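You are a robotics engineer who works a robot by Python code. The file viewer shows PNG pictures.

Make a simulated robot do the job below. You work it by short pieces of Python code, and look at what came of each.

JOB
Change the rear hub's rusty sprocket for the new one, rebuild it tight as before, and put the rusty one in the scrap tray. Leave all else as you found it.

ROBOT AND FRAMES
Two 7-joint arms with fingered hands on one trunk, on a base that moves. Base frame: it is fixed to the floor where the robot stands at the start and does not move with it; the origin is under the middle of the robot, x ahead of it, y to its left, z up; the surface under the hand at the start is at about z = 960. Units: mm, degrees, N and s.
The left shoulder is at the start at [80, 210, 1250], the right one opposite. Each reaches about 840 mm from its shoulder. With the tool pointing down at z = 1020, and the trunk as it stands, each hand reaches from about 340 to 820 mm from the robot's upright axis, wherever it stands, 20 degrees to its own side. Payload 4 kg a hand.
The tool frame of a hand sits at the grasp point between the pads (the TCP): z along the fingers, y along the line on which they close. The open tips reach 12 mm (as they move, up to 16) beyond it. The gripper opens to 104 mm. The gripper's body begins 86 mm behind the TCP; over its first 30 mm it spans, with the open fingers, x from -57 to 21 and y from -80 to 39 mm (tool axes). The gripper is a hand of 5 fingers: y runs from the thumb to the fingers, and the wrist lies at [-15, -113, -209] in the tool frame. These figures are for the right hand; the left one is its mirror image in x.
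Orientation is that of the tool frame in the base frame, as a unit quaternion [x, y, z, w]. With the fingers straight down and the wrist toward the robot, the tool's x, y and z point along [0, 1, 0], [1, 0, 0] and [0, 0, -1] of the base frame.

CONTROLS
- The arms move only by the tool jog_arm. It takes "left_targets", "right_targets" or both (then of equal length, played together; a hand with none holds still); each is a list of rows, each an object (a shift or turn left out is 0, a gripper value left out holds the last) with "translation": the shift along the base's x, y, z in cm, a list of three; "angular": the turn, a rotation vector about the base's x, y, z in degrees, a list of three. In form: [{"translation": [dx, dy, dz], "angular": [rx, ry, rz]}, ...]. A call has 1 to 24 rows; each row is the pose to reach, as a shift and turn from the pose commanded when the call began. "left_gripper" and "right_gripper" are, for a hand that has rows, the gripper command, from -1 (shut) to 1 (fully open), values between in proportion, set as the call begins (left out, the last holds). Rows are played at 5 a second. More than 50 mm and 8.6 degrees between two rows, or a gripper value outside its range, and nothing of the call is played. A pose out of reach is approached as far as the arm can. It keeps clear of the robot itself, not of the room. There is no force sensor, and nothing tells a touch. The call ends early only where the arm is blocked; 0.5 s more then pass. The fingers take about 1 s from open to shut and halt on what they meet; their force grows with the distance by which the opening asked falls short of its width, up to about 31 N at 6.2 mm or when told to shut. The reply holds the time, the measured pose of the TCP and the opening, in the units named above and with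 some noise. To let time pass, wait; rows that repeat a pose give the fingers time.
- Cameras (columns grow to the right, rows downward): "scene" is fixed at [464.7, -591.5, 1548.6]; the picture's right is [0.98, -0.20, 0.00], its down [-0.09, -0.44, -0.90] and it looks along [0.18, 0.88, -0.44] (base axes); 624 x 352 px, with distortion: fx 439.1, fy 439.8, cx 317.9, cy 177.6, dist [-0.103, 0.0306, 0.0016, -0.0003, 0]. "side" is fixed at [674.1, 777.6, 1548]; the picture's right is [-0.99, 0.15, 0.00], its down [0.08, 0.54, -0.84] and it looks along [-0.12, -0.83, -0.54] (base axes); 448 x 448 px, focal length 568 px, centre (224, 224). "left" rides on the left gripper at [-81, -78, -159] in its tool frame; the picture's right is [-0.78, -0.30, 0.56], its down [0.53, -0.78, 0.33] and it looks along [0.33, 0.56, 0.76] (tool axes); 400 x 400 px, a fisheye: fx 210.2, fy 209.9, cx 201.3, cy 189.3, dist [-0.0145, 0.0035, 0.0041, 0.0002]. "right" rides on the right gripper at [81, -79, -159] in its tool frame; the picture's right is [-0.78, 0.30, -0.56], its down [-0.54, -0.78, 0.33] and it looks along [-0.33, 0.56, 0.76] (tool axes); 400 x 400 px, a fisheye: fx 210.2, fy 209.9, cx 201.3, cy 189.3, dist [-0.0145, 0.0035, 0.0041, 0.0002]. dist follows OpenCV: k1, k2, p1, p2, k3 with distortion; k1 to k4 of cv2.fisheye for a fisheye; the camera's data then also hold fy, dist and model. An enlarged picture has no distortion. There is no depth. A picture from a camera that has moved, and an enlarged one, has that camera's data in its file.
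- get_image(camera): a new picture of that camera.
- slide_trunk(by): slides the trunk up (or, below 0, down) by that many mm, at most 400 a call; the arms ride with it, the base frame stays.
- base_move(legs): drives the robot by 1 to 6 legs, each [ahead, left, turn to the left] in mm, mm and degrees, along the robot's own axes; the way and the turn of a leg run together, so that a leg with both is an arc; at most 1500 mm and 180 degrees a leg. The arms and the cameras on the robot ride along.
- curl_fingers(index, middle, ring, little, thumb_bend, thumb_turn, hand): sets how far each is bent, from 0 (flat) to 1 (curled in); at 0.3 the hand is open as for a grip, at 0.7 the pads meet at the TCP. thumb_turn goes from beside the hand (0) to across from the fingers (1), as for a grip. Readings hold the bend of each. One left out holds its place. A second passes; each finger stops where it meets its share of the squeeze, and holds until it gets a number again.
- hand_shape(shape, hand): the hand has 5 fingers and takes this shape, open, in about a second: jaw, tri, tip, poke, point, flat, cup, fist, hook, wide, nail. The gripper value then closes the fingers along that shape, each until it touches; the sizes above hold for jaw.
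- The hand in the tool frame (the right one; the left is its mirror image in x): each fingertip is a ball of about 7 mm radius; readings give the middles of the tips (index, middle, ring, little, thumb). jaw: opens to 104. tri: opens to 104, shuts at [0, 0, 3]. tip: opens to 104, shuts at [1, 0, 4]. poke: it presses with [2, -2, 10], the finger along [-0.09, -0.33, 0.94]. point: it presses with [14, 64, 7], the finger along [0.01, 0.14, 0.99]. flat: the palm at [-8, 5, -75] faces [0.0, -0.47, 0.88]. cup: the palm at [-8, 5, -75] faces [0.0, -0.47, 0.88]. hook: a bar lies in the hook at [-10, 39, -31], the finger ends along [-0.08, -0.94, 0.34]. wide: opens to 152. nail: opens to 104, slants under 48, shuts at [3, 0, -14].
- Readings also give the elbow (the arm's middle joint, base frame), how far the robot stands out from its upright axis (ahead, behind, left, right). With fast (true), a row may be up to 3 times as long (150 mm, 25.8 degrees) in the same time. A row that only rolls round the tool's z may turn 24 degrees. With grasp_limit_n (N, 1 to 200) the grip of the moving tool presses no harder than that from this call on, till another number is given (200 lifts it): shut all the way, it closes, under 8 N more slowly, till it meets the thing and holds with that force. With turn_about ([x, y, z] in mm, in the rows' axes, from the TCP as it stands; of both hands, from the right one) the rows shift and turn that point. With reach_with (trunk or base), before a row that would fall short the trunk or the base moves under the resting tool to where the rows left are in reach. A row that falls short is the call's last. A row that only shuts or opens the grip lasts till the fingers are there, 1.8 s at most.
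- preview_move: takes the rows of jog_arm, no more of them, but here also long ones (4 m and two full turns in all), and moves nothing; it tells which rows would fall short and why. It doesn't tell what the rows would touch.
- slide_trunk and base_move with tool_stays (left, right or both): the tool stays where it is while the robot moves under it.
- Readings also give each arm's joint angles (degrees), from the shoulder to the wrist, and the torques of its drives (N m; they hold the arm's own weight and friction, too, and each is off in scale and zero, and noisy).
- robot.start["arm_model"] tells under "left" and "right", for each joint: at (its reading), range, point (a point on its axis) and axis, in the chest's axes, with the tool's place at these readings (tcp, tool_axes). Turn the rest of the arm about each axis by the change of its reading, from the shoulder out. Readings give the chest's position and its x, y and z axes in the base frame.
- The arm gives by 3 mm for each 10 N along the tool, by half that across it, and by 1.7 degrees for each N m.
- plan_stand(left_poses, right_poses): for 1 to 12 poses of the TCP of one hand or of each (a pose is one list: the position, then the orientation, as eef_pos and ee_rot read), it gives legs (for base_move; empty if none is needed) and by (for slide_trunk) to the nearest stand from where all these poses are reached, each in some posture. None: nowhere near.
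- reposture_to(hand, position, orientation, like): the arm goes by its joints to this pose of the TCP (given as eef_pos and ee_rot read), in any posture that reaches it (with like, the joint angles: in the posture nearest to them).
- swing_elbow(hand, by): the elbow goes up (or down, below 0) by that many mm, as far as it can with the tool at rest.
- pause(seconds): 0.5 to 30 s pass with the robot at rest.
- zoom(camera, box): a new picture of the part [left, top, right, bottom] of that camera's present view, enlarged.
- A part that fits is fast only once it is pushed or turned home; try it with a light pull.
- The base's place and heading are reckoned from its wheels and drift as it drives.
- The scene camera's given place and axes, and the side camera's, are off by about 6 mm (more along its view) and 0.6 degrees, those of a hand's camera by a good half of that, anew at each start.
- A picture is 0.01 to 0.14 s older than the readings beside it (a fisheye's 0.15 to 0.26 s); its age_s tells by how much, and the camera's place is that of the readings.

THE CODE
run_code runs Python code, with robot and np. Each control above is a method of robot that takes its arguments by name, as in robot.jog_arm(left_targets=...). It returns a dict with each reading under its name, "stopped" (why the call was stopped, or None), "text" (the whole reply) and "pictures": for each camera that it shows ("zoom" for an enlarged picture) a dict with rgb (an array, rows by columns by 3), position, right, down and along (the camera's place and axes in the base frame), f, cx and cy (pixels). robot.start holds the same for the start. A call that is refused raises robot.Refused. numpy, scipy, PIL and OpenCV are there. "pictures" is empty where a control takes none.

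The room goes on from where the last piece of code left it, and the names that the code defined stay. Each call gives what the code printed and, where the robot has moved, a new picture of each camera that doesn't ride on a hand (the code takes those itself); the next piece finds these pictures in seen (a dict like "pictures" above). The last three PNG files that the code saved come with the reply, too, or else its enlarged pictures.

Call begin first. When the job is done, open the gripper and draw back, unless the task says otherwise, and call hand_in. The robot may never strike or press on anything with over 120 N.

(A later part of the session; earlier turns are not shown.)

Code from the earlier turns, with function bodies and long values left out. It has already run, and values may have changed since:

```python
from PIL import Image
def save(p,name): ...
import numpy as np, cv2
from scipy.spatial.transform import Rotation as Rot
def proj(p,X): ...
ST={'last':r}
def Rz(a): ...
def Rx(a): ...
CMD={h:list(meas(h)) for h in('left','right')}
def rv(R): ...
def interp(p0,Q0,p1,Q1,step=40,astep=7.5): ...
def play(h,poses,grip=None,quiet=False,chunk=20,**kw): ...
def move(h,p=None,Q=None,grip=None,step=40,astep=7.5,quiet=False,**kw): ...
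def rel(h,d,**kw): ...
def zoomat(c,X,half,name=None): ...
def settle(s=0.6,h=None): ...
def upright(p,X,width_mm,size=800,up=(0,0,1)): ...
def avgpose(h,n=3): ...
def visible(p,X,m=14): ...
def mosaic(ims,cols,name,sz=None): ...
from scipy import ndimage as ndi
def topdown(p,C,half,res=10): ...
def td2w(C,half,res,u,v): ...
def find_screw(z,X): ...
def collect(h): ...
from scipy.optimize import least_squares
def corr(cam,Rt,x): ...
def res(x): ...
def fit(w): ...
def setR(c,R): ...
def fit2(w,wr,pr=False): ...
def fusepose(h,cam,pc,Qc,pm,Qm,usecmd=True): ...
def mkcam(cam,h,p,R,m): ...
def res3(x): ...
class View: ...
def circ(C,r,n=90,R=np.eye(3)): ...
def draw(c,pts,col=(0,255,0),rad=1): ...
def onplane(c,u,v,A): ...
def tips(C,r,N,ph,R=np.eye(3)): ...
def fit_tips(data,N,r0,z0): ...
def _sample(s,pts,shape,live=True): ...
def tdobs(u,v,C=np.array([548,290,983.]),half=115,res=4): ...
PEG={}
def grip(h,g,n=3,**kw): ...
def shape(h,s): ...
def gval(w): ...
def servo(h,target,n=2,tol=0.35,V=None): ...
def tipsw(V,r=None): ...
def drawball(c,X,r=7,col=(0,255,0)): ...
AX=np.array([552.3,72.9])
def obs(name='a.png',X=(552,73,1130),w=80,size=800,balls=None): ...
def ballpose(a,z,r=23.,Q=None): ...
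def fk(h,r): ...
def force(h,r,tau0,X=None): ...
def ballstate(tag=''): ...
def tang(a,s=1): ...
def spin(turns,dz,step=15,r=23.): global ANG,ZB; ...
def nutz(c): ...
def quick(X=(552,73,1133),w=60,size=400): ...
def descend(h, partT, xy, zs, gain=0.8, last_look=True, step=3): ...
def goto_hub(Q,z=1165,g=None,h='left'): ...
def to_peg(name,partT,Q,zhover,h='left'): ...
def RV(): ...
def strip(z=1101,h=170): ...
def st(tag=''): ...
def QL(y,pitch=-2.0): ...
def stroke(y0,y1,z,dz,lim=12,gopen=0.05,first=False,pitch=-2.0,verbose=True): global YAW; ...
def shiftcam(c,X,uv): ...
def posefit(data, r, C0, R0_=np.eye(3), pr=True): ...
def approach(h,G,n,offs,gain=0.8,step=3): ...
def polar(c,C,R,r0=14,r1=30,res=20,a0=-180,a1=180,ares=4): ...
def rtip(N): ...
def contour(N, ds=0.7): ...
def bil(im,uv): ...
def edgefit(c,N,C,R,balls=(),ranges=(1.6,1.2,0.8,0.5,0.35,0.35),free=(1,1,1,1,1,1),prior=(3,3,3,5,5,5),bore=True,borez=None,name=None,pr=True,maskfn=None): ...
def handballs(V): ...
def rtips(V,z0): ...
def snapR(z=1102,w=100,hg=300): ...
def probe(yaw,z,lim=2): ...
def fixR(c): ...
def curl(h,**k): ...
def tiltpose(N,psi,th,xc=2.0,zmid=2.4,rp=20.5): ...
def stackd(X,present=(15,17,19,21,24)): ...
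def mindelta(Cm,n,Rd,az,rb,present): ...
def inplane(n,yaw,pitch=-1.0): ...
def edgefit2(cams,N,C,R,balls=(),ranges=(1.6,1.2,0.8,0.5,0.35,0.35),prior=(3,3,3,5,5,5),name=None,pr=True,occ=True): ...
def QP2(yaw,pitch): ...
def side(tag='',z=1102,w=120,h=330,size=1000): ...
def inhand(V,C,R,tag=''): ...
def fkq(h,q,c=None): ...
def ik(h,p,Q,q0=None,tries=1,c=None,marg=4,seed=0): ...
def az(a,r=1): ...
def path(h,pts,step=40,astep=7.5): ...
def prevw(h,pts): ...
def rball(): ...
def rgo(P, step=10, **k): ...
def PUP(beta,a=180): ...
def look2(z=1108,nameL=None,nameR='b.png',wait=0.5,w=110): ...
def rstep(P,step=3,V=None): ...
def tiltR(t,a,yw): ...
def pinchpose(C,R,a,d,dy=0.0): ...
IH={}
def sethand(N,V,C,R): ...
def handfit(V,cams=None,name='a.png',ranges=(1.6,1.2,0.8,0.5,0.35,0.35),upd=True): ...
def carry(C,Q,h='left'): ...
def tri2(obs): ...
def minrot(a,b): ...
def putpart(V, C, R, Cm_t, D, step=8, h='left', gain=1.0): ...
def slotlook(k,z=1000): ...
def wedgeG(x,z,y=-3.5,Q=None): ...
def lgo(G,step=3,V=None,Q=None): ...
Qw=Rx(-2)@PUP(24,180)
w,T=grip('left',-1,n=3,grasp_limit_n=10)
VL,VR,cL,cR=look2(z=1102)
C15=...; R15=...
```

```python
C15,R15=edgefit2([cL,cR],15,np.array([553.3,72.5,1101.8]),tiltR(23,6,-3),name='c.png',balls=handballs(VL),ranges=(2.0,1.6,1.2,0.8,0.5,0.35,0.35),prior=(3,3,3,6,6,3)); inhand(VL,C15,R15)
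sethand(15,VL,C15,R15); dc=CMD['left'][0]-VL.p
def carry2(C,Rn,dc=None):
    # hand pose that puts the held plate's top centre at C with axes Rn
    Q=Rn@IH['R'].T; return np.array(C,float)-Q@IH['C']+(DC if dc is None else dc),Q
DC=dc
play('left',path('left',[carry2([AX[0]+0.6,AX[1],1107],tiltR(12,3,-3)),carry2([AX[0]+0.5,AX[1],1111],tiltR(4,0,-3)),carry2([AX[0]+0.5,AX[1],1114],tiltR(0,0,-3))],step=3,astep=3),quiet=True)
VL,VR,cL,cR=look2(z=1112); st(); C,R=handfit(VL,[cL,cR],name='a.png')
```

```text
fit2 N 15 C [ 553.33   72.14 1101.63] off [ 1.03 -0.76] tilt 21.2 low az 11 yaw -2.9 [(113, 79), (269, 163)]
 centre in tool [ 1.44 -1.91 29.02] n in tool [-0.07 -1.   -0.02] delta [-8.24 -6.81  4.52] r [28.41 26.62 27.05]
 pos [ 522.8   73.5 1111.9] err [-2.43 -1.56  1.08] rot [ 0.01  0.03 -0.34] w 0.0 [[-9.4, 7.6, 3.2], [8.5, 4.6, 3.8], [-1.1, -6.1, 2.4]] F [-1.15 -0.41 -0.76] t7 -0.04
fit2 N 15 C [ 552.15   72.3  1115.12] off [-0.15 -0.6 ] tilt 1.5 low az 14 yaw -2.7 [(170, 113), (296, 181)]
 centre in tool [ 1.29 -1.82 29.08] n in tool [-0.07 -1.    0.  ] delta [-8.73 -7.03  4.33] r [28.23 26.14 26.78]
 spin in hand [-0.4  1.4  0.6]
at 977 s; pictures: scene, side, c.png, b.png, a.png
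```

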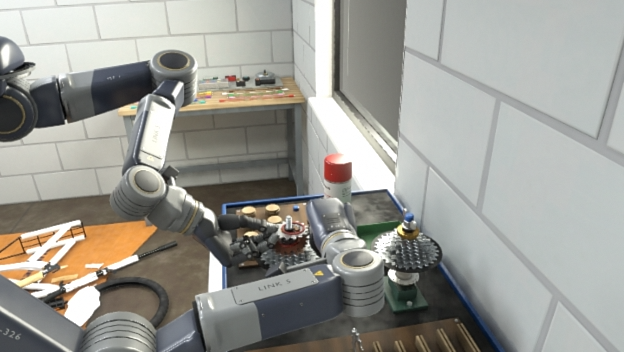

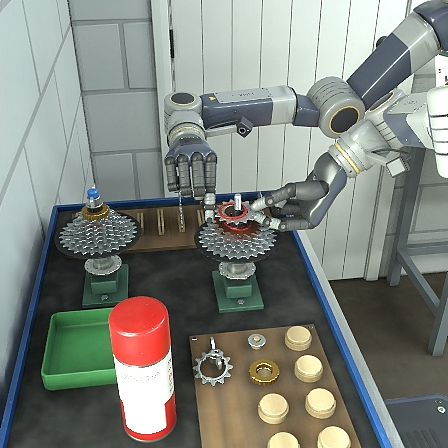

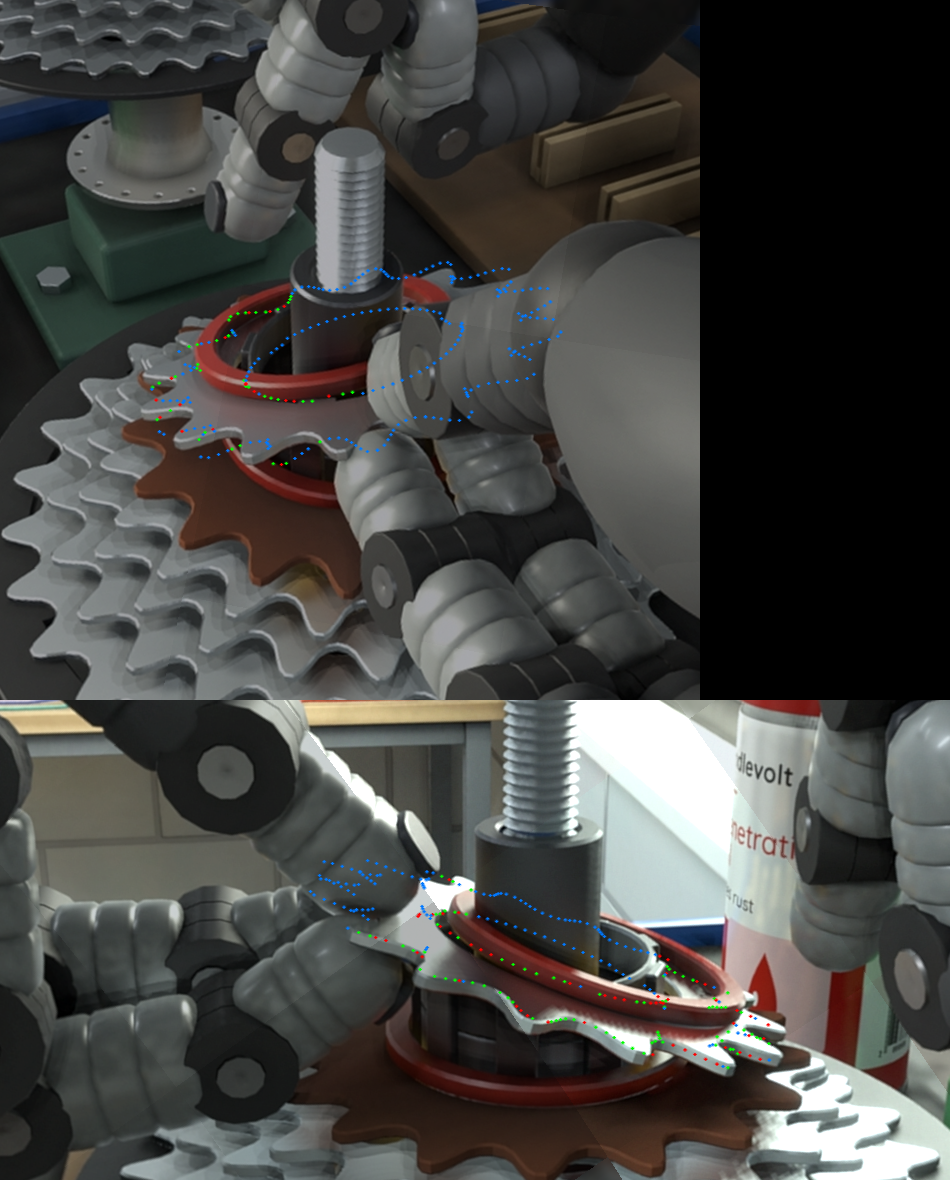

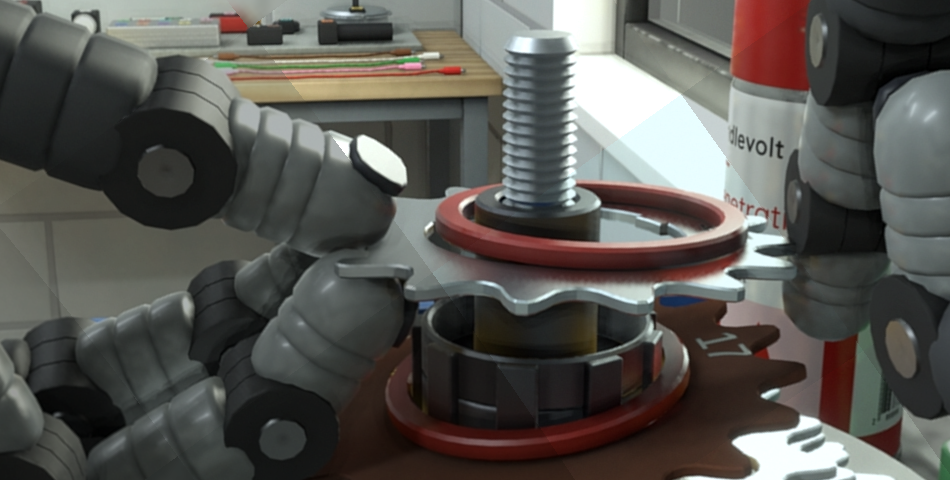

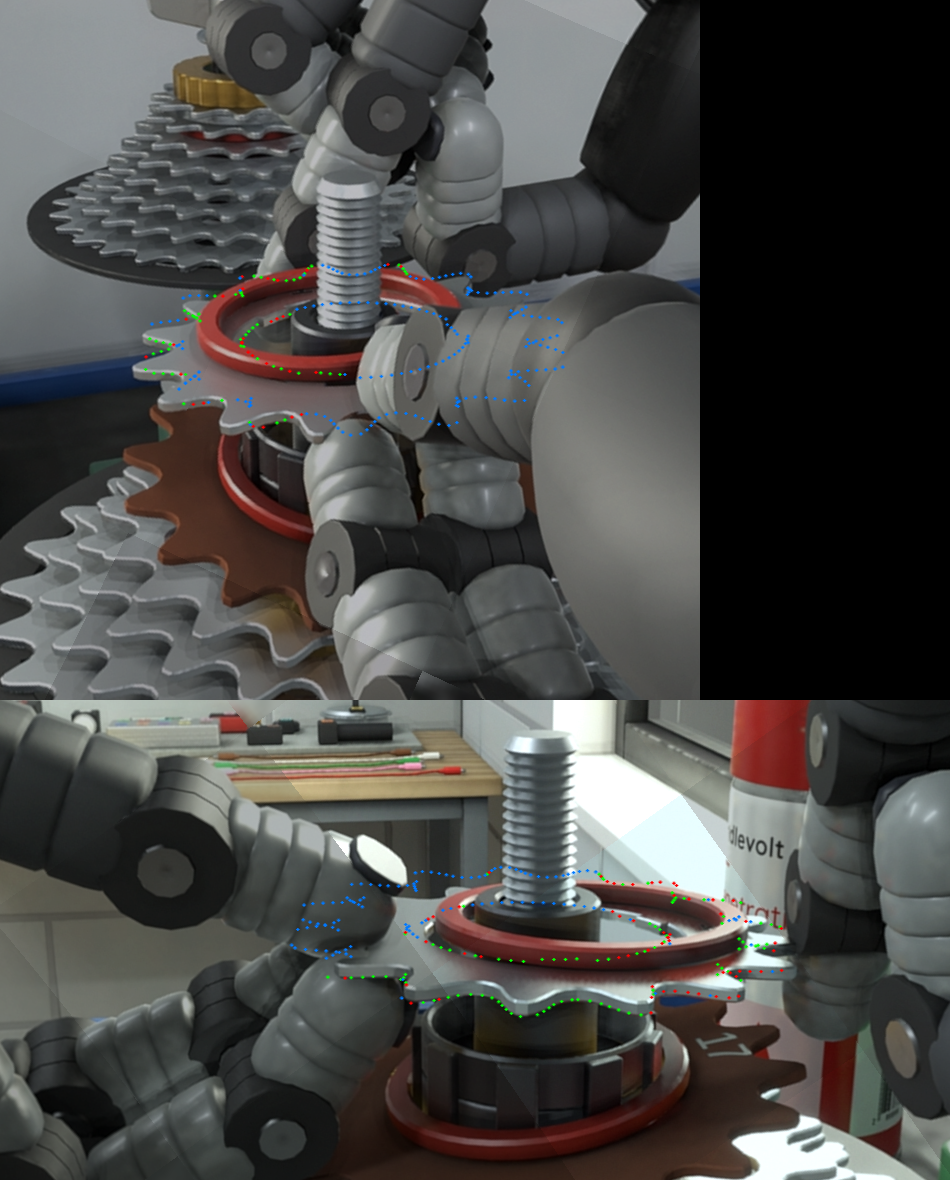

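```python
rel('right',[12,-5,25],step=15,quiet=True); rel('right',[0,-25,45],step=25,quiet=True)
rel('left',[0,0,19],step=6,quiet=True)
QN=QP2(90,0)
move('right',[575,40,1195],QN,quiet=True); grip('right',1,n=1,grasp_limit_n=200); shape('right','nail'); w,T=grip('right',gval(47),n=6); print(w,T.tolist())
move('right',[560,73,1175],QN,step=15,quiet=True); move('right',[560,73,1140],QN,step=12,quiet=True)
VL=View('left').loc(); VR=View('right',wait=0).loc(); print(VR.r['right_fingertips'])
cL=VL.up([AX[0]+4,AX[1],1140],110,900,hgt=600); cR=VR.up([AX[0]+4,AX[1],1135],100,750)
save(cL,'a.png'); save(cR,'b.png')
```

```text
46.6 [[0.8, 30.0, -14.1], [-9.2, -3.9, -47.1], [-25.6, -7.4, -54.6], [-37.2, -7.9, -61.8], [1.4, -30.7, -13.7]]
left loc ['r1', 'r2', 'p1', 'p2'] shift [ 0.93 -1.08  1.15 -0.02 -0.01 -0.04] res 1.0862309683843987 tcp [ 524.49   73.77 1130.75]
right loc ['r1', 'p3'] shift [-0.35 -0.4   0.19 -0.01  0.02  0.05] res 0.18153563592783556 tcp [ 558.06   72.3  1140.77]
[[0.8, 30.0, -14.1], [-9.2, -3.9, -47.1], [-25.6, -7.4, -54.6], [-37.2, -7.9, -61.8], [1.4, -30.7, -13.7]]
at 990 s; pictures: scene, side, a.png, b.png
```

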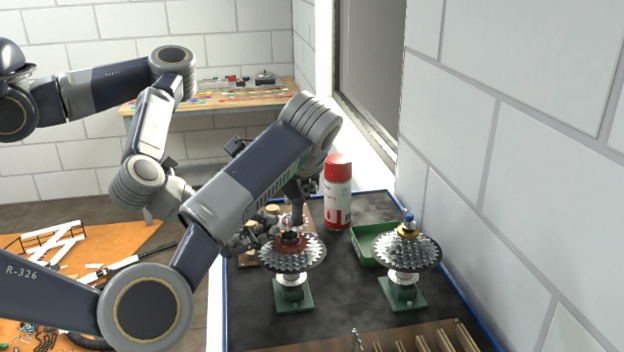

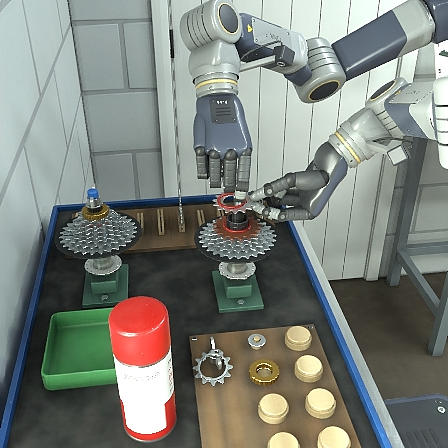

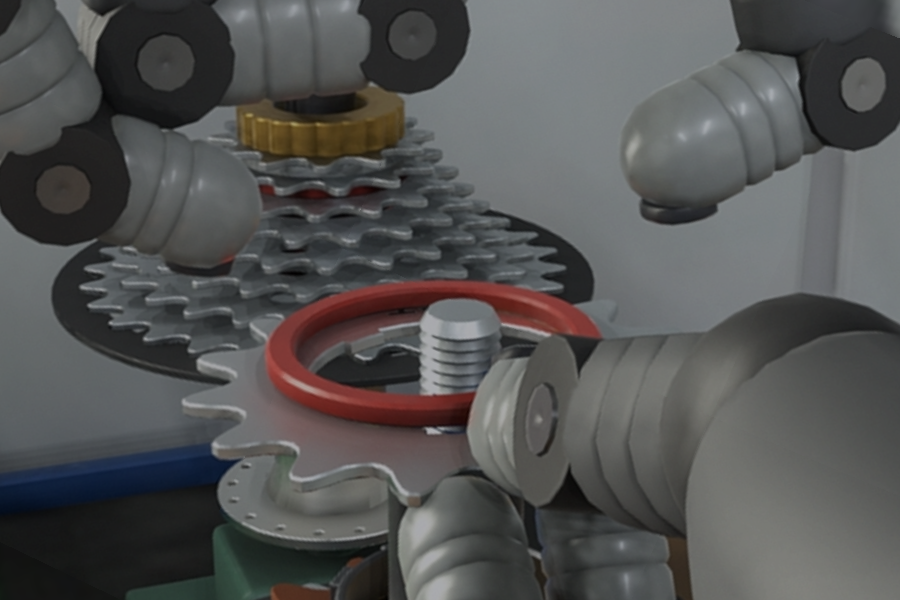

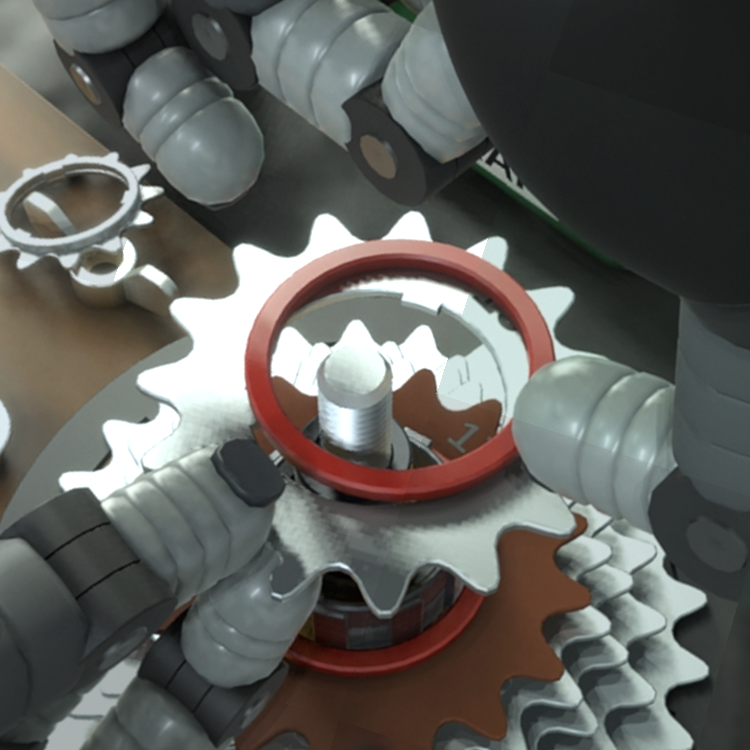

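```python
def pin(c,X,uv):
    d=np.array(uv)-proj(c,[X])[0]; c['cx']+=d[0]; c['cy']+=d[1]; print('pin mm',(d/c['f']*np.linalg.norm(c['position']-X)).round(2))
def redness(rgb):
    f=rgb.astype(np.float32); return cv2.GaussianBlur(((f[...,0]-np.maximum(f[...,1],f[...,2]))/(f.sum(2)/3+25)),(0,0),1.2)
def ringfit(cams,C,R=np.eye(3),Ro=21.0,Ri=17.9,H=2.9,balls=(),ranges=(3,2,1.2,0.7,0.4),name=None,prior=(4,4,4,6,6),pr=True,thr=0.02):
    a=np.radians(np.arange(0,360,4)); U=np.c_[np.cos(a),np.sin(a)]; P2=np.r_[U*Ro,U*Ri]; N2=np.r_[U,-U]; ims=[redness(c['rgb'])[...,None] for c in cams]
    C_0=np.array(C,float); R_0=np.array(R,float); x=np.zeros(5)
    def pose(x): return C_0+x[:3],Rot.from_rotvec(np.radians(R_0@np.r_[x[3:],0])).as_matrix()@R_0
    for rg in ranges:
        C,R=pose(x); D=[]
        for c,im in zip(cams,ims):
            Hh,W=im.shape[:2]; o=(c['position']-C)@R; face=((o[:2]-P2)*N2).sum(1); sg=np.sign(o[2])
            L=np.c_[P2,np.where(face>0,-1,1)*sg*(H/2-0.25)]; X=C+L@R.T; uv=proj(c,X)
            t2=proj(c,X+0.1*np.c_[-N2[:,1],N2[:,0],0*face]@R.T)-uv; n2=np.c_[t2[:,1],-t2[:,0]]; n2/=np.linalg.norm(n2,axis=1)[:,None]
            mid=proj(c,C+np.c_[np.r_[U,U]*(Ro+Ri)/2,0*face]@R.T); n2*=np.sign(((uv-mid)*n2).sum(1))[:,None]
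            ok=(uv>8).all(1)&(uv<[W-8,Hh-8]).all(1); v=X-c['position']; dX=np.linalg.norm(v,axis=1); v/=dX[:,None]
            for B,rb in balls:
                aa=B-c['position']; ok&=~((np.linalg.norm(np.cross(v,aa),axis=1)<rb)&(dX>np.linalg.norm(aa)-rb))
            ppm=c['f']/np.linalg.norm(o); s_=np.arange(-rg*ppm,rg*ppm+.01,0.5); q=uv[:,None]+s_[None,:,None]*n2[:,None]
            p_=ndi.map_coordinates(im[...,0],[q[...,1],q[...,0]],order=1,mode='nearest'); g=-np.gradient(p_,axis=1)
            j=np.argmax(g*np.exp(-(s_/(rg*ppm))**2*0.5),1); gm=g[np.arange(len(j)),j]; ok&=(j>0)&(j<len(s_)-1)&(gm>thr)
            D.append((c,L,ok,uv+s_[j][:,None]*n2,n2,ppm))
        def f(y):
            C,R=pose(y); return np.concatenate([((proj(c,C+L[ok]@R.T)-tgt[ok])*n2[ok]).sum(1)/ppm for c,L,ok,tgt,n2,ppm in D if ok.any()]+[0.3*y/np.array(prior)])
        x=least_squares(f,x,loss='cauchy',f_scale=max(0.1,rg/5)).x
    C,R=pose(x); out=[]; info=[]
    for c,L,ok,tgt,n2,ppm in D:
        X=C+L@R.T; rs=np.abs(((proj(c,X)-tgt)*n2).sum(1)/ppm); info.append((int(ok.sum()),int((rs[ok]<0.2).sum()))); d=dict(c); d['rgb']=c['rgb'].copy()
        for m,col in((ok&(rs<0.2),(0,255,0)),(ok&(rs>=0.2),(255,255,0)),(~ok,(0,120,255))):
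            if m.any(): draw(d,X[m],col)
        out.append(d['rgb'])
    n=R[:,2]
    if pr: print('ring C',C,'off',C[:2]-AX,'tilt %.1f low az %.0f'%(np.degrees(np.arccos(abs(n[2]))),np.degrees(np.arctan2(n[1],n[0]))),info)
    if name:
        W=max(o.shape[1] for o in out); Image.fromarray(np.vstack([np.pad(o,((0,0),(0,W-o.shape[1]),(0,0))) for o in out])).save(name)
    return C,R
TOP=np.array([*AX,1140.1]); pin(cL,TOP,(458,313)); pin(cR,TOP,(354,368))
CS,RS=ringfit([cL,cR],[AX[0]+7,AX[1],1135.5],name='a.png',balls=handballs(VL))
for nm,uv in (('index nail',(200,268)),('thumb nail',(678,215))): print(nm,onplane(cL,*uv,[559,0,0],[1,0,0]) if False else None)
```

```text
pin mm [-0.42  0.31]
pin mm [ 0.03 -0.54]
ring C [ 560.84   72.64 1132.43] off [ 8.54 -0.26] tilt 1.8 low az 66 [(105, 96), (154, 138)]
index nail None
thumb nail None
at 990 s; pictures: a.png
```

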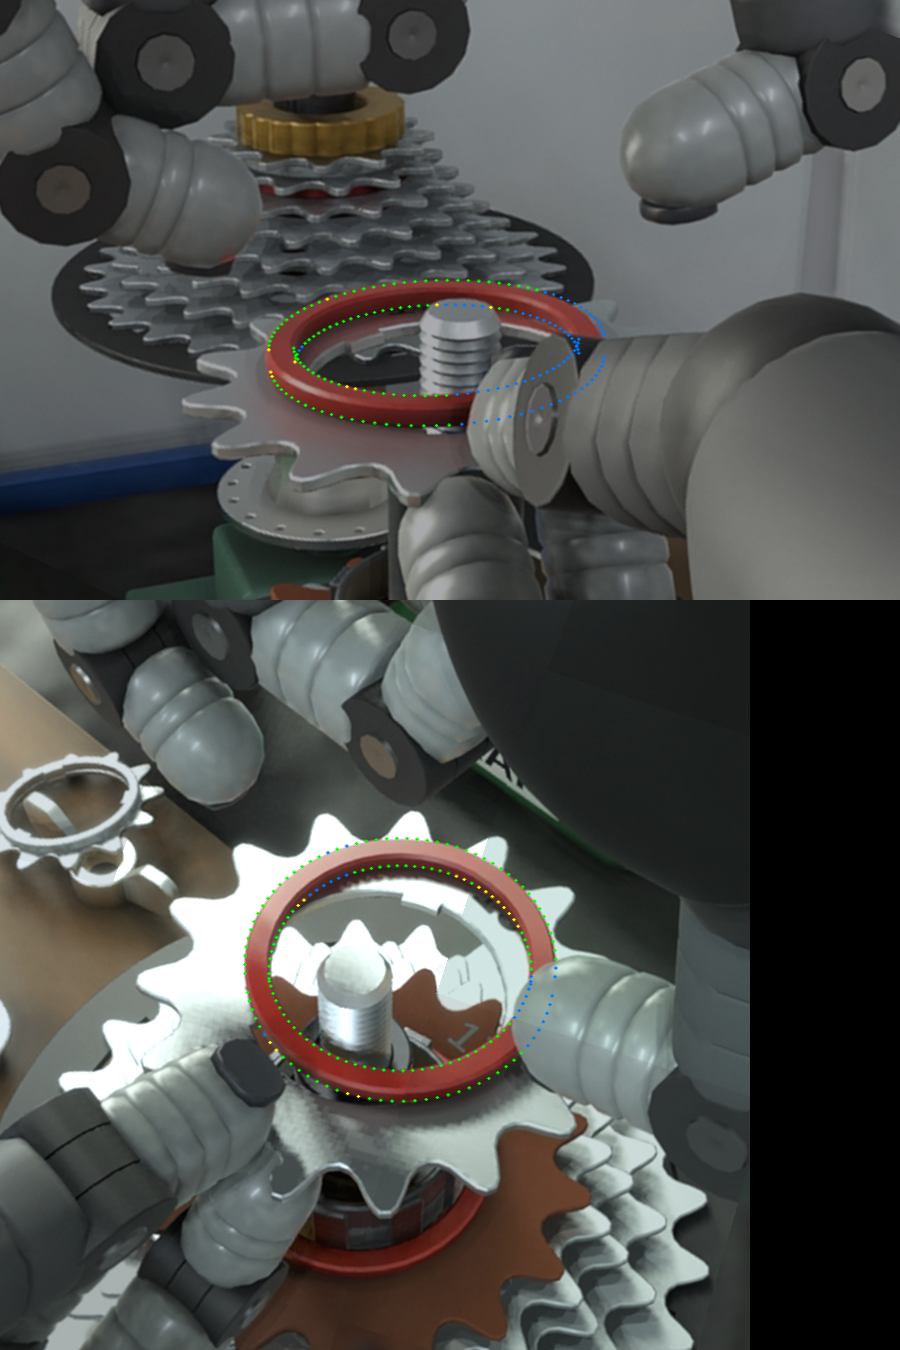

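```python
Bi,e1=tri2([(cL,(201,204)),(cR,(208,152))]); Bt,e2=tri2([(cL,(683,146)),(cR,(581,425))]); print(Bi,e1,Bt,e2); print(tipsw(VR)[[0,4]])
for B,uv in ((Bi,(200,271)),(Bt,(678,214))): print('nail mid',onplane(cL,*uv,B)[1],onplane(cL,*uv,B)[1]-B[2])
save(VL.up(Bi+[0,0,-4],30,500),'a.png'); save(VL.up(Bt+[0,0,-4],30,500),'b.png')
```

```text
[ 556.24  102.54 1155.87] 1.233703457928499 [ 556.66   41.24 1156.56] 0.543214299764827
[[ 557.17  102.32 1154.83]
 [ 556.8    41.62 1154.52]]
nail mid 1147.888809084676 -7.977020120720454
nail mid 1147.6675801545036 -8.88864334729692
at 990 s; pictures: a.png, b.png
```

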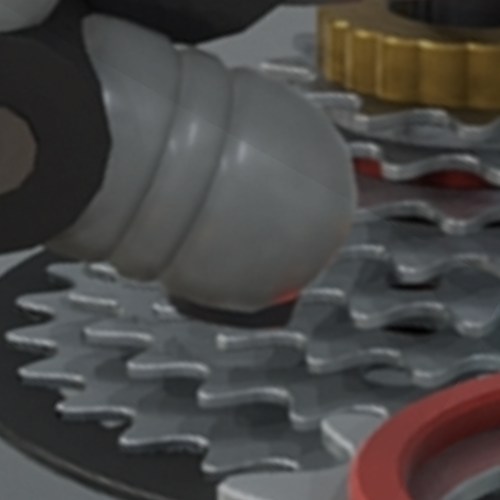

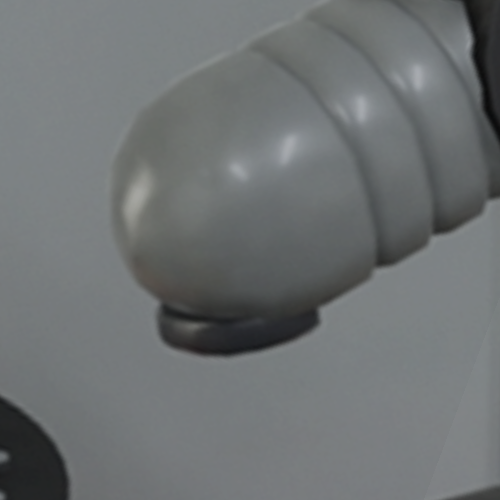

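```python
RBT=VR.R.T@((Bi+Bt)/2-VR.p); print(RBT)
def rmid(P,step=3,V=None):
    V=V or View('right').loc(False); e=np.array(P)-(V.p+V.R@RBT); print(' mid e',e,len(V.obs)); rel('right',e,step=step,quiet=True)
dz=(Bi[2]+Bt[2])/2-1148.1
rmid([CS[0],CS[1],1131+dz+6],V=VR,step=5); rmid([CS[0],CS[1],1131+dz+1.5]); rmid([CS[0],CS[1],1131+dz-0.3])
VL=View('left').loc(False); VR=View('right',wait=0).loc(False); print(VR.p+VR.R@RBT-[CS[0],CS[1],1131+dz])
cL=VL.up([AX[0]+8,AX[1],1136],90,900,hgt=450); cR=VR.up([AX[0]+8,AX[1],1133],90,700); save(cL,'b.png')
CS2,RS2=ringfit([cL,cR],CS,RS,name='a.png',balls=handballs(VL)+handballs(VR)[:1]+handballs(VR)[2:3])
```

```text
[  1.64  -0.42 -15.43]
 mid e [  4.39   0.75 -11.1 ] 2
 mid e [-0.39 -1.31 -5.15] 2
 mid e [ 0.16  1.06 -1.65] 2
[-0.19  0.3  -0.63]
ring C [ 561.55   73.44 1131.21] off [9.25 0.54] tilt 1.8 low az 27 [(86, 82), (145, 143)]
at 993 s; pictures: scene, side, b.png, a.png
```

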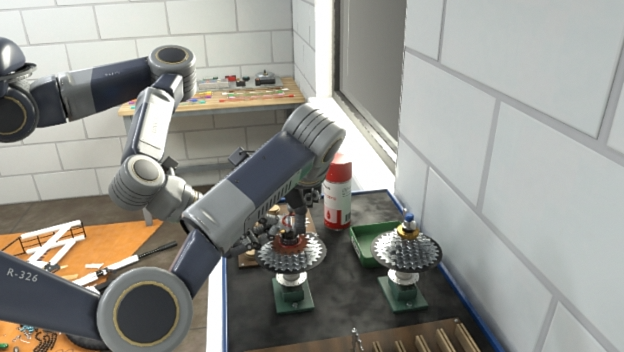

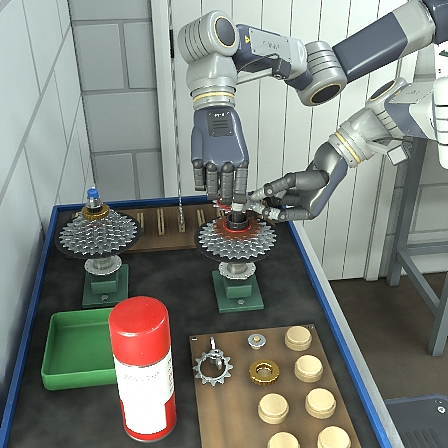

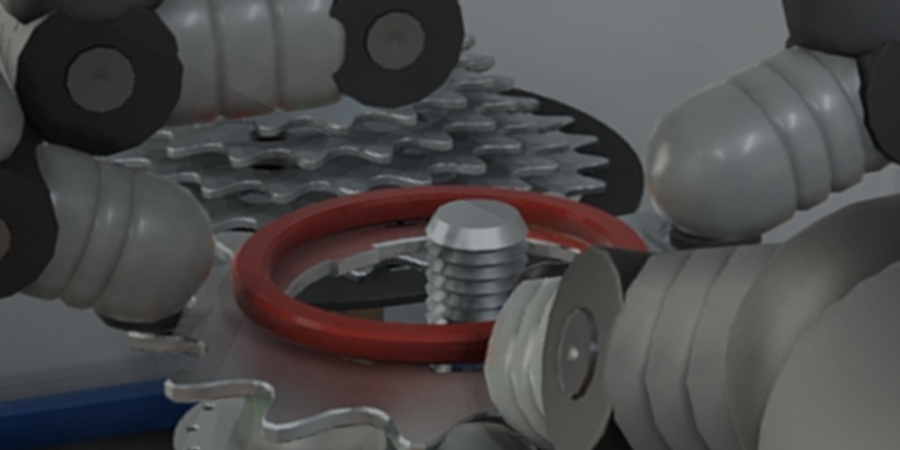

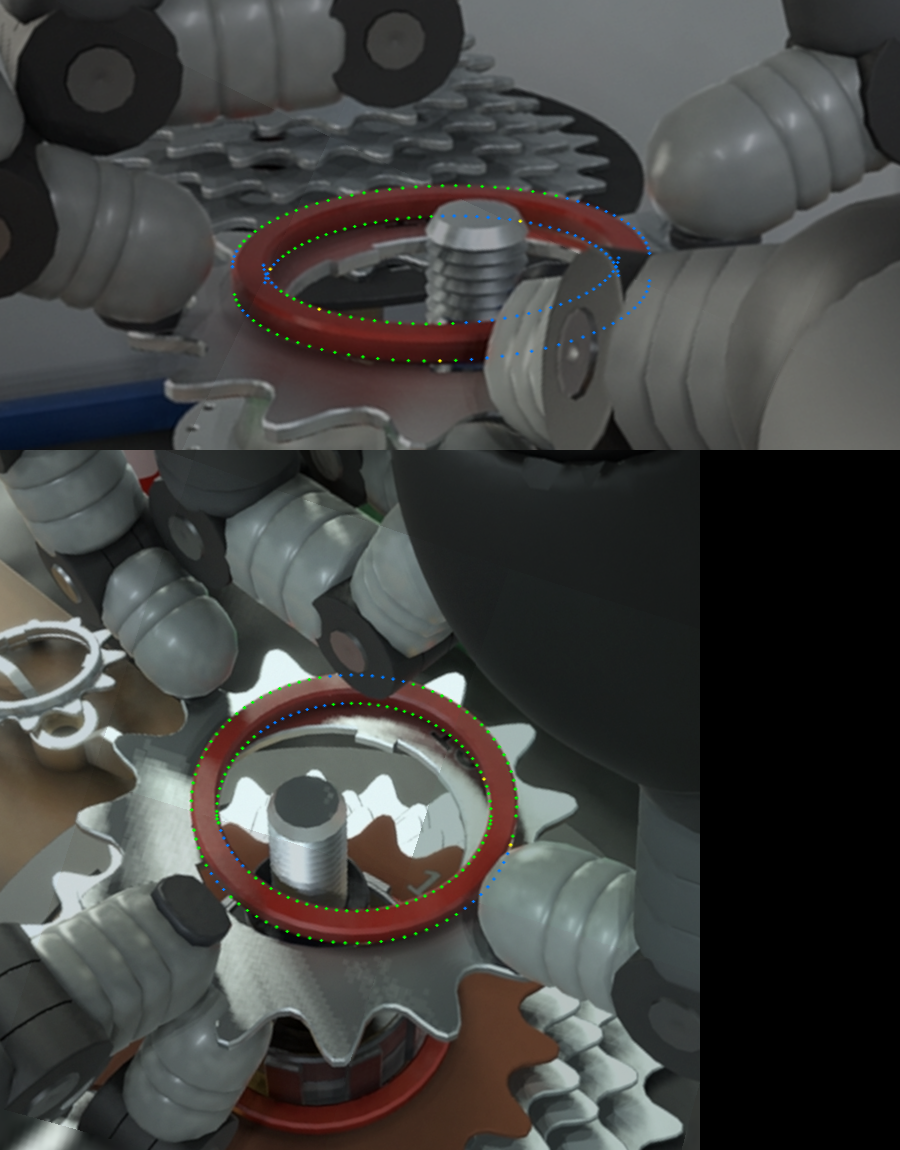

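```python
rel('right',[0.6,0.4,-0.7],quiet=True)
w,T=grip('right',-1,n=5,grasp_limit_n=5); print(ST['last']['t'],w,T[[0,4]].tolist())
def lside(z=1136,tag=''):
    V=View('left',wait=0); V.p,V.R=VL.p,VL.R; c=V.up([AX[0]+8,AX[1],z],90,900,hgt=400); im=c['rgb'].copy(); cv2.putText(im,'%s t=%.1f'%(tag,ST['last']['t']),(5,20),0,0.6,(255,255,0),2); return c,im
ims=[lside()[1]]
w,T=grip('right',-1,n=2); print(ST['last']['t'],w,T[[0,4]].tolist())
rel('right',[0,0,7],step=3.5,quiet=True); print(ST['last']['t'],ST['last']['right_width']); ims.append(lside(1140)[1])
Image.fromarray(np.vstack(ims)).save('b.png')
```

```text
995.5 35.4 [[2.3, 24.7, -13.4], [1.4, -27.5, -15.0]]
996.1 35.4 [[2.3, 24.7, -13.4], [1.4, -27.5, -15.0]]
996.8 35.4
at 997 s; pictures: scene, side, b.png
```

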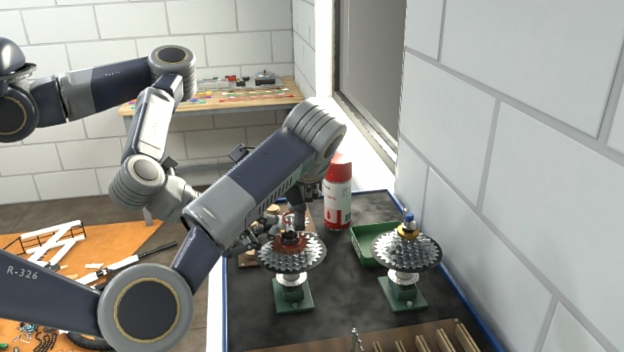

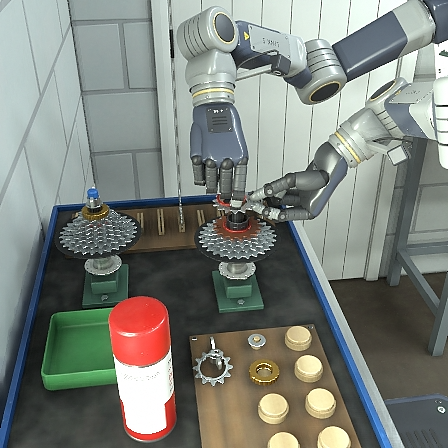

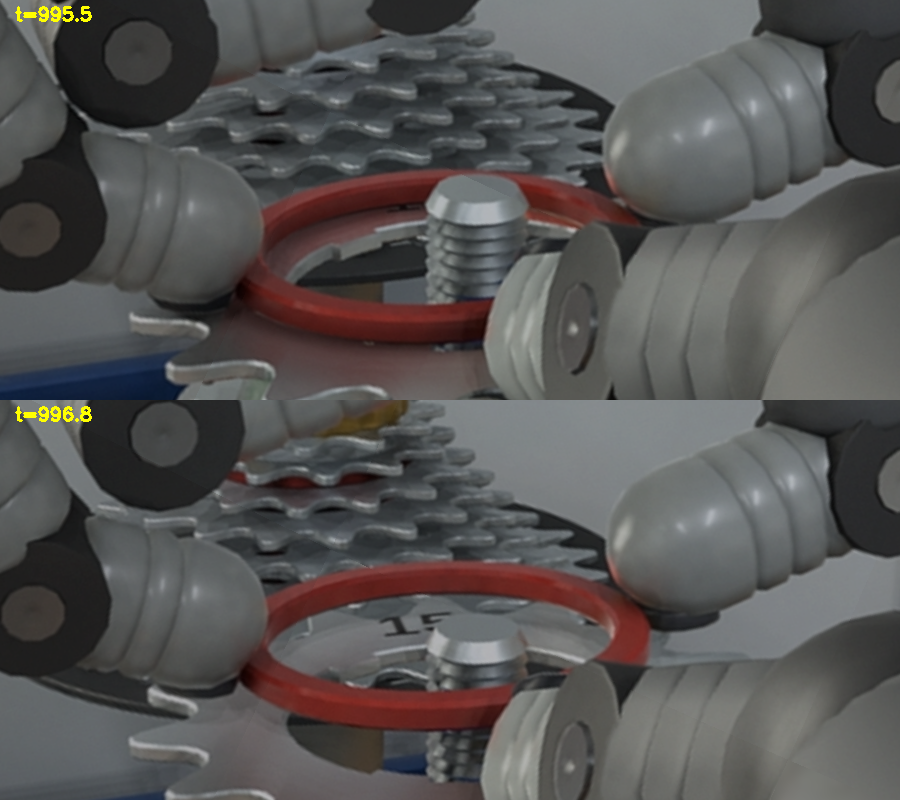

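```python
VR=View('right',wait=0).loc(False); c0,i0=lside(1140); cR=VR.up([AX[0]+8,AX[1],1138],90,700)
CS2,RS2=ringfit([c0,cR],CS2+[0,0,6.5],RS2,balls=handballs(VL)+handballs(VR)[:1]+handballs(VR)[2:3]); print('in hand',VR.R.T@(CS2-VR.p),VR.R.T@RS2[:,2])
settle(4.0); VR=View('right',wait=0).loc(False); c1,i1=lside(1140); cR=VR.up([AX[0]+8,AX[1],1138],90,700)
CS2,RS2=ringfit([c1,cR],CS2,RS2,name='a.png',balls=handballs(VL)+handballs(VR)[:1]+handballs(VR)[2:3]); print('in hand',VR.R.T@(CS2-VR.p),VR.R.T@RS2[:,2])
Image.fromarray(np.vstack([i0,i1])).save('b.png')
print(PEG); print(ST['last']['right_joint angles'],ST['last']['right_elbow'])
for nm in ('B1','B2'):
  for yw in (20,45,70):
    s=ik('right',np.r_[PEG[nm][:2],974],QP2(yw,0),np.array(ST['last']['right_joint angles'])); print(nm,yw,[(x.round(0),fkq('right',x)[2][[3,5]].round(0).tolist()) for x in s])
```

```text
ring C [ 562.2    73.94 1135.44] off [9.9  1.04] tilt 2.1 low az 21 [(92, 80), (135, 127)]
in hand [ 0.97  0.07 -7.8 ] [-0.03  0.01 -1.  ]
ring C [ 562.02   74.64 1136.52] off [9.72 1.74] tilt 1.8 low az 21 [(94, 76), (140, 134)]
in hand [ 0.83  0.24 -7.46] [-0.03  0.01 -1.  ]
{'S1': array([606.54, 223.66, 973.5 ]), 'S2': array([608.61, 379.34, 973.5 ]), 'ring': array([547.12, 264.25, 973.3 ]), 'wash': array([546.22, 206.53, 983.1 ]), 'B1': array([487.25, 206.75, 983.  ]), 'B2': array([487.5, 265. , 983. ]), 'B3': array([488.5 , 323.25, 983.  ]), 'B4': array([489.75, 381.25, 983.  ]), 'B5': array([548.5, 323. , 983. ]), 'B6': array([549.  , 380.75, 983.  ])}
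[-2.5, 70.2, -41.0, 51.6, -109.6, 87.0, 130.1] [357.6, -213.2, 1218.8]
B1 20 []
B1 45 []
B1 70 [(array([ -17.,   52.,  -48.,   56., -134.,   59.,  163.]), [[302.0, -156.0, 1142.0], [463.0, 95.0, 1183.0]])]
B2 20 []
B2 45 []
B2 70 [(array([ -28.,   59.,  -48.,   40., -130.,   53.,  164.]), [[310.0, -105.0, 1173.0], [463.0, 153.0, 1183.0]])]
at 1001 s; pictures: scene, side, a.png, b.png
```

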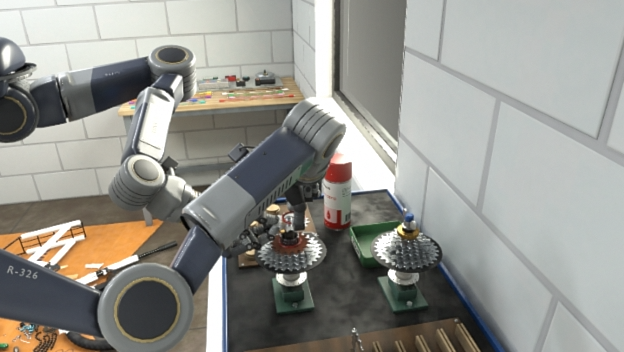

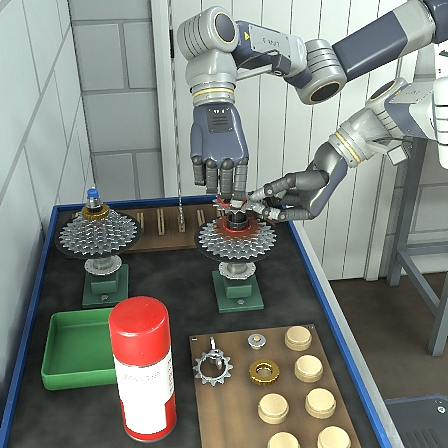

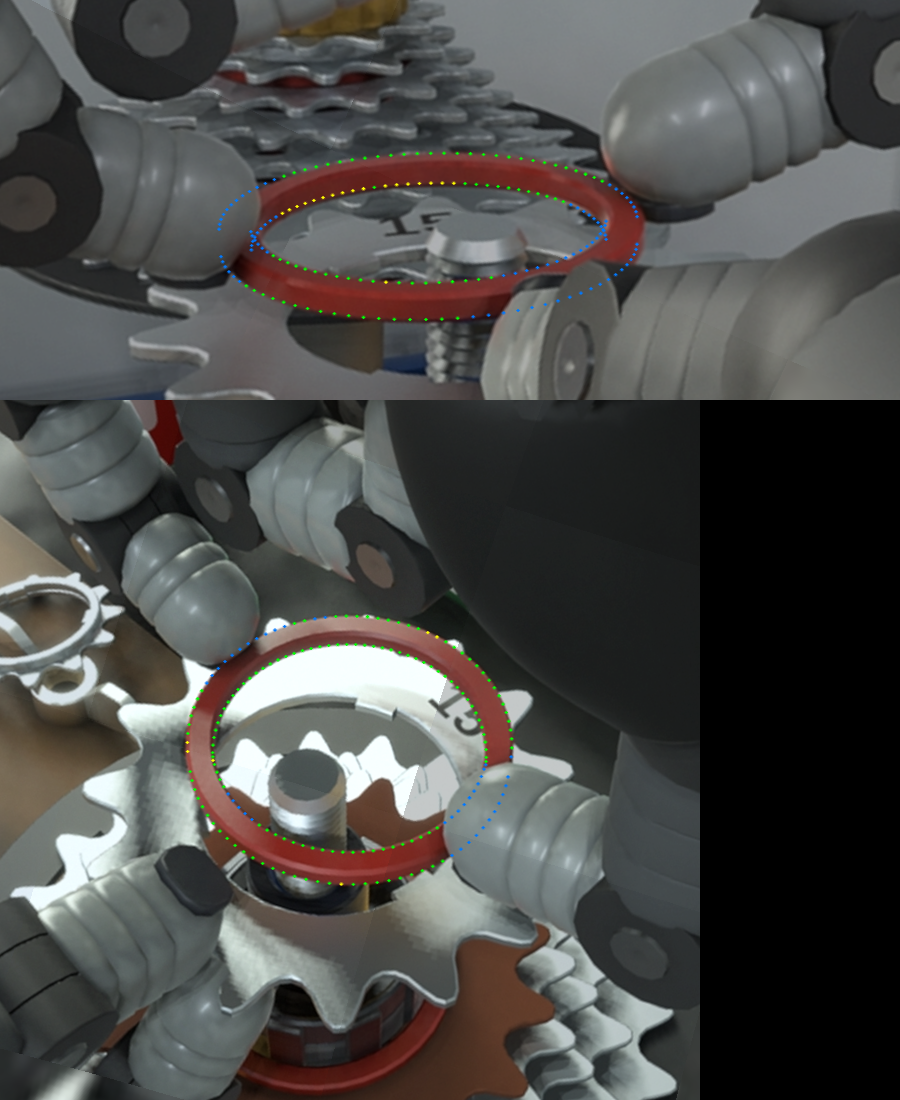

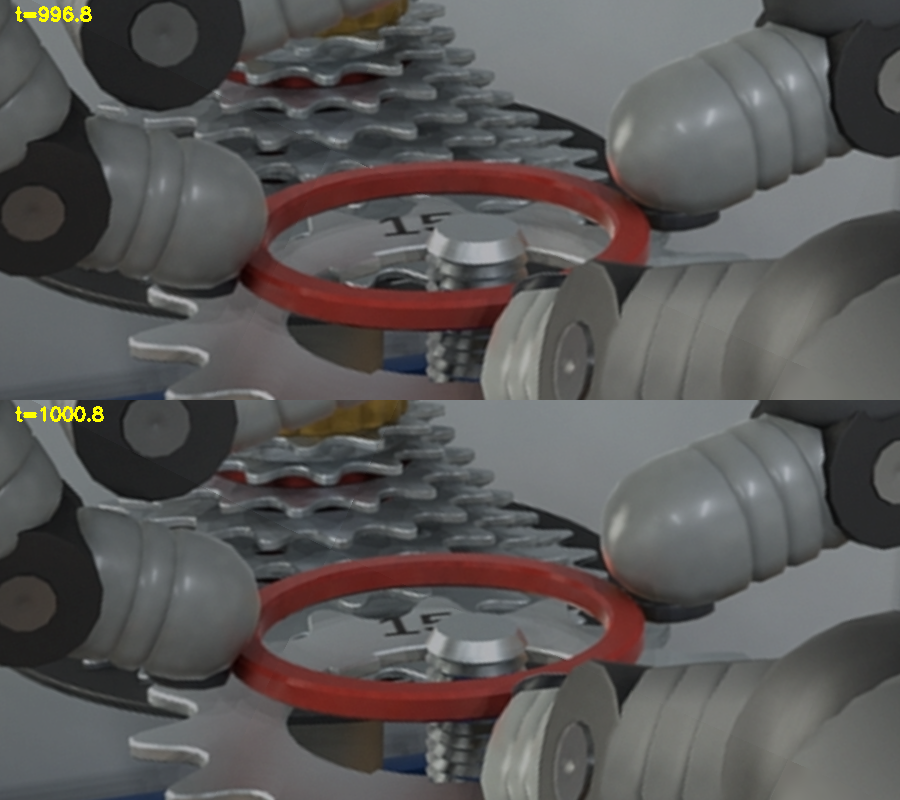

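```python
SPT=np.array([0.9,0.2,-7.6])
QLv=CMD['left'][1].copy(); pL=CMD['left'][0].copy(); pR=CMD['right'][0].copy()
wl=[(pL+[0,0,20],QLv),([470,110,1175],QLv),([450,330,1230],Rz(15)@QLv),([470,480,1230],Rz(30)@QLv)]
prevw('left',wl); q=np.array(ST['last']['left_joint angles'])
for p,Qq in wl:
    s=ik('left',np.array(p,float),Qq,q)
    if s: q=s[0]; P_=fkq('left',q)[2]; print(q.round(0),P_[3].round(0),P_[6].round(0))
q=np.array(ST['last']['right_joint angles'])
wr=[(pR+[0,0,50],QN),([490,265,1175],QN),([490,265,975],QN)]
for p,Qq in wr:
    s=ik('right',np.array(p,float),Qq,q)
    if s: q=s[0]; P_=fkq('right',q)[2]; print(q.round(0),P_[3].round(0),P_[6].round(0))
```

```text
every row is in reach
left fingertips at the last pose, as now bent (base frame): [[466.0, 489.0, 1224.0], [475.0, 474.0, 1224.0], [425.0, 424.0, 1234.0], [427.0, 410.0, 1234.0], [470.0, 481.0, 1235.0]]
[  20.   93. -109.  113.   34.  -85.  -75.] [ 356.  330. 1360.] [ 374.   51. 1223.]
[  26.   96. -107.  128.   36.  -91.  -72.] [ 339.  360. 1377.] [ 319.   86. 1248.]
[ 81. 110. -95. 137.  45. -66. -90.] [ 107.  491. 1443.] [ 310.  268. 1303.]
[  91.  109. -100.  120.   47.  -56.  -99.] [  56.  492. 1440.] [ 351.  384. 1303.]
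[  -3.   76.  -39.   49. -108.   91.  132.] [ 369. -205. 1252.] [ 580.    2. 1332.]
[ -28.   82.  -46.   36. -110.   77.  144.] [ 349.  -85. 1284.] [ 505.  194. 1328.]
[ -31.   66.  -46.   24. -110.   57.  129.] [ 318.  -83. 1203.] [ 505.  194. 1128.]
at 1001 s; pictures: scene, side
```

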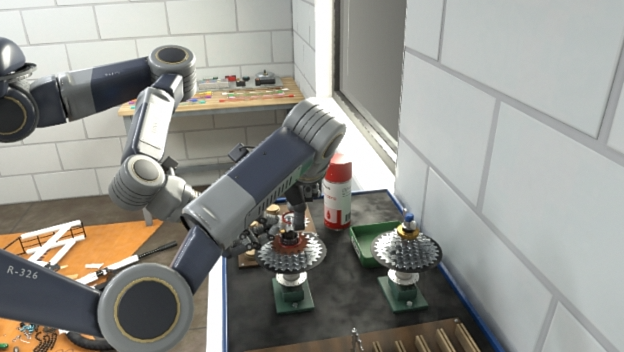

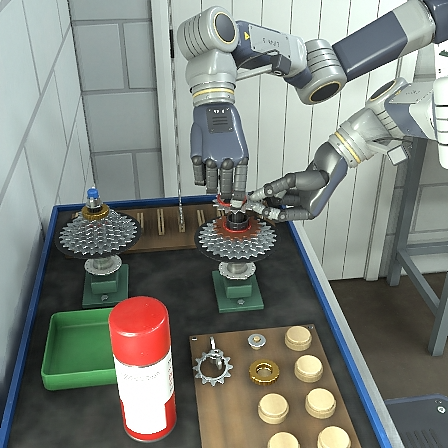

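```python
rel('right',[0,0,45],step=15,quiet=True)
play('left',path('left',wl,step=40),quiet=True)
B=PEG['B2']; p=B-QN@SPT
play('right',path('right',[([505,190,1170],QN),([p[0]+2,p[1],1130],QN),([p[0]+2,p[1],1030],QN)],step=35)+interp(np.array([p[0]+2,p[1],1030]),QN,np.array([p[0]+2,p[1],p[2]+14]),QN,14),quiet=False)
def rspacer(name='a.png'):
    VR=View('right').loc(False); C=VR.p+VR.R@SPT; cR=VR.up(C-[0,0,4],80,700)
    C,R=ringfit([cR],C,VR.R@np.diag([1,-1,-1.]),name=name,balls=handballs(VR)[:1]+handballs(VR)[2:3],prior=(2,2,0.3,3,3)); print(ST['last']['t'],len(VR.obs),'in hand',VR.R.T@(C-VR.p),VR.R.T@R[:,2],'w',VR.r['right_width']); return VR,C,R
VR,C,R=rspacer(); print(C-B)
```

```text
right t 1009.3 pos [488.2 264.7 988.8] err [-2.2 -0.1 -0.6] roterr [-0.23  0.11  0.23] w 35.3 J [-29.8, 65.4, -45.0, 29.4, -113.4, 60.1, 132.1] stop None
ring C [487.28 263.98 997.47] off [-65.02 191.08] tilt 1.0 low az 36 [(131, 112)]
1009.8 3 in hand [ 1.04 -0.03 -7.61] [-0.01  0.01 -1.  ] w 35.3
[-0.22 -1.02 14.47]
at 1010 s; pictures: scene, side, a.png
```

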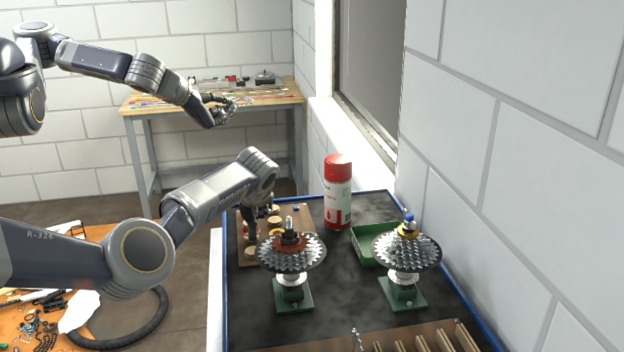

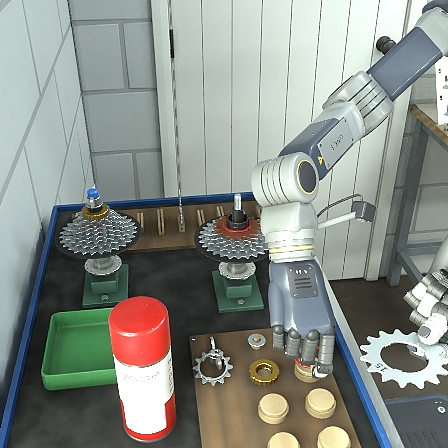

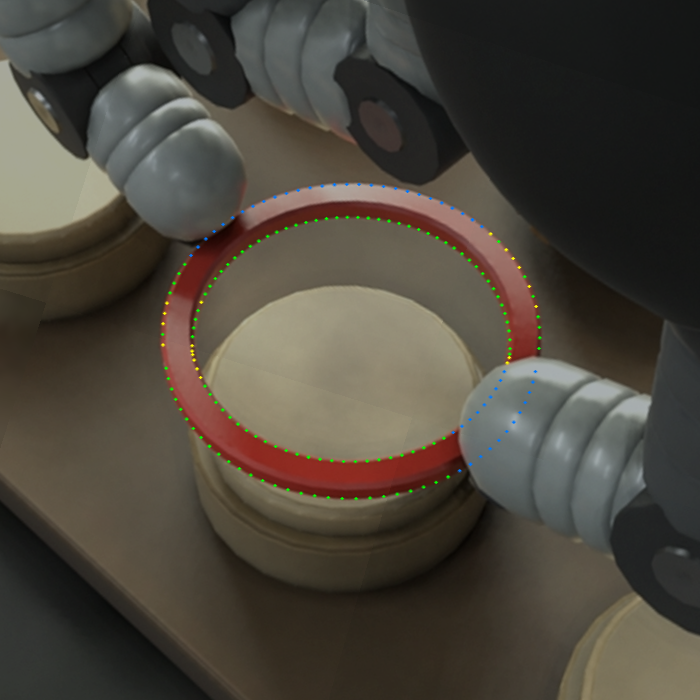

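```python
rel('right',[0.2,1.0,-11.5],step=4,quiet=True); VR,C,R=rspacer(); e=B-C; print(e)
if np.hypot(*e[:2])>0.7:
    rel('right',[e[0]*0.8,e[1]*0.8,-0.5],quiet=True); VR,C,R=rspacer(); e=B-C; print(e)
rel('right',[e[0]*0.5,e[1]*0.5,981.3-C[2]],step=2,quiet=True); VR,C,R=rspacer('b.png'); print(C-B)
```

```text
ring C [487.04 264.84 987.12] off [-65.26 191.94] tilt 1.0 low az 38 [(128, 119)]
1011.4 3 in hand [ 1.37 -0.32 -8.18] [-0.01  0.01 -1.  ] w 35.3
[ 0.46  0.16 -4.12]
ring C [487.97 265.4  981.4 ] off [-64.33 192.5 ] tilt 2.3 low az -88 [(133, 100)]
1012.8 3 in hand [ 0.71  0.25 -7.64] [ 0.   -0.04 -1.  ] w 35.3
[ 0.47  0.4  -1.6 ]
at 1013 s; pictures: scene, side, a.png, b.png
```

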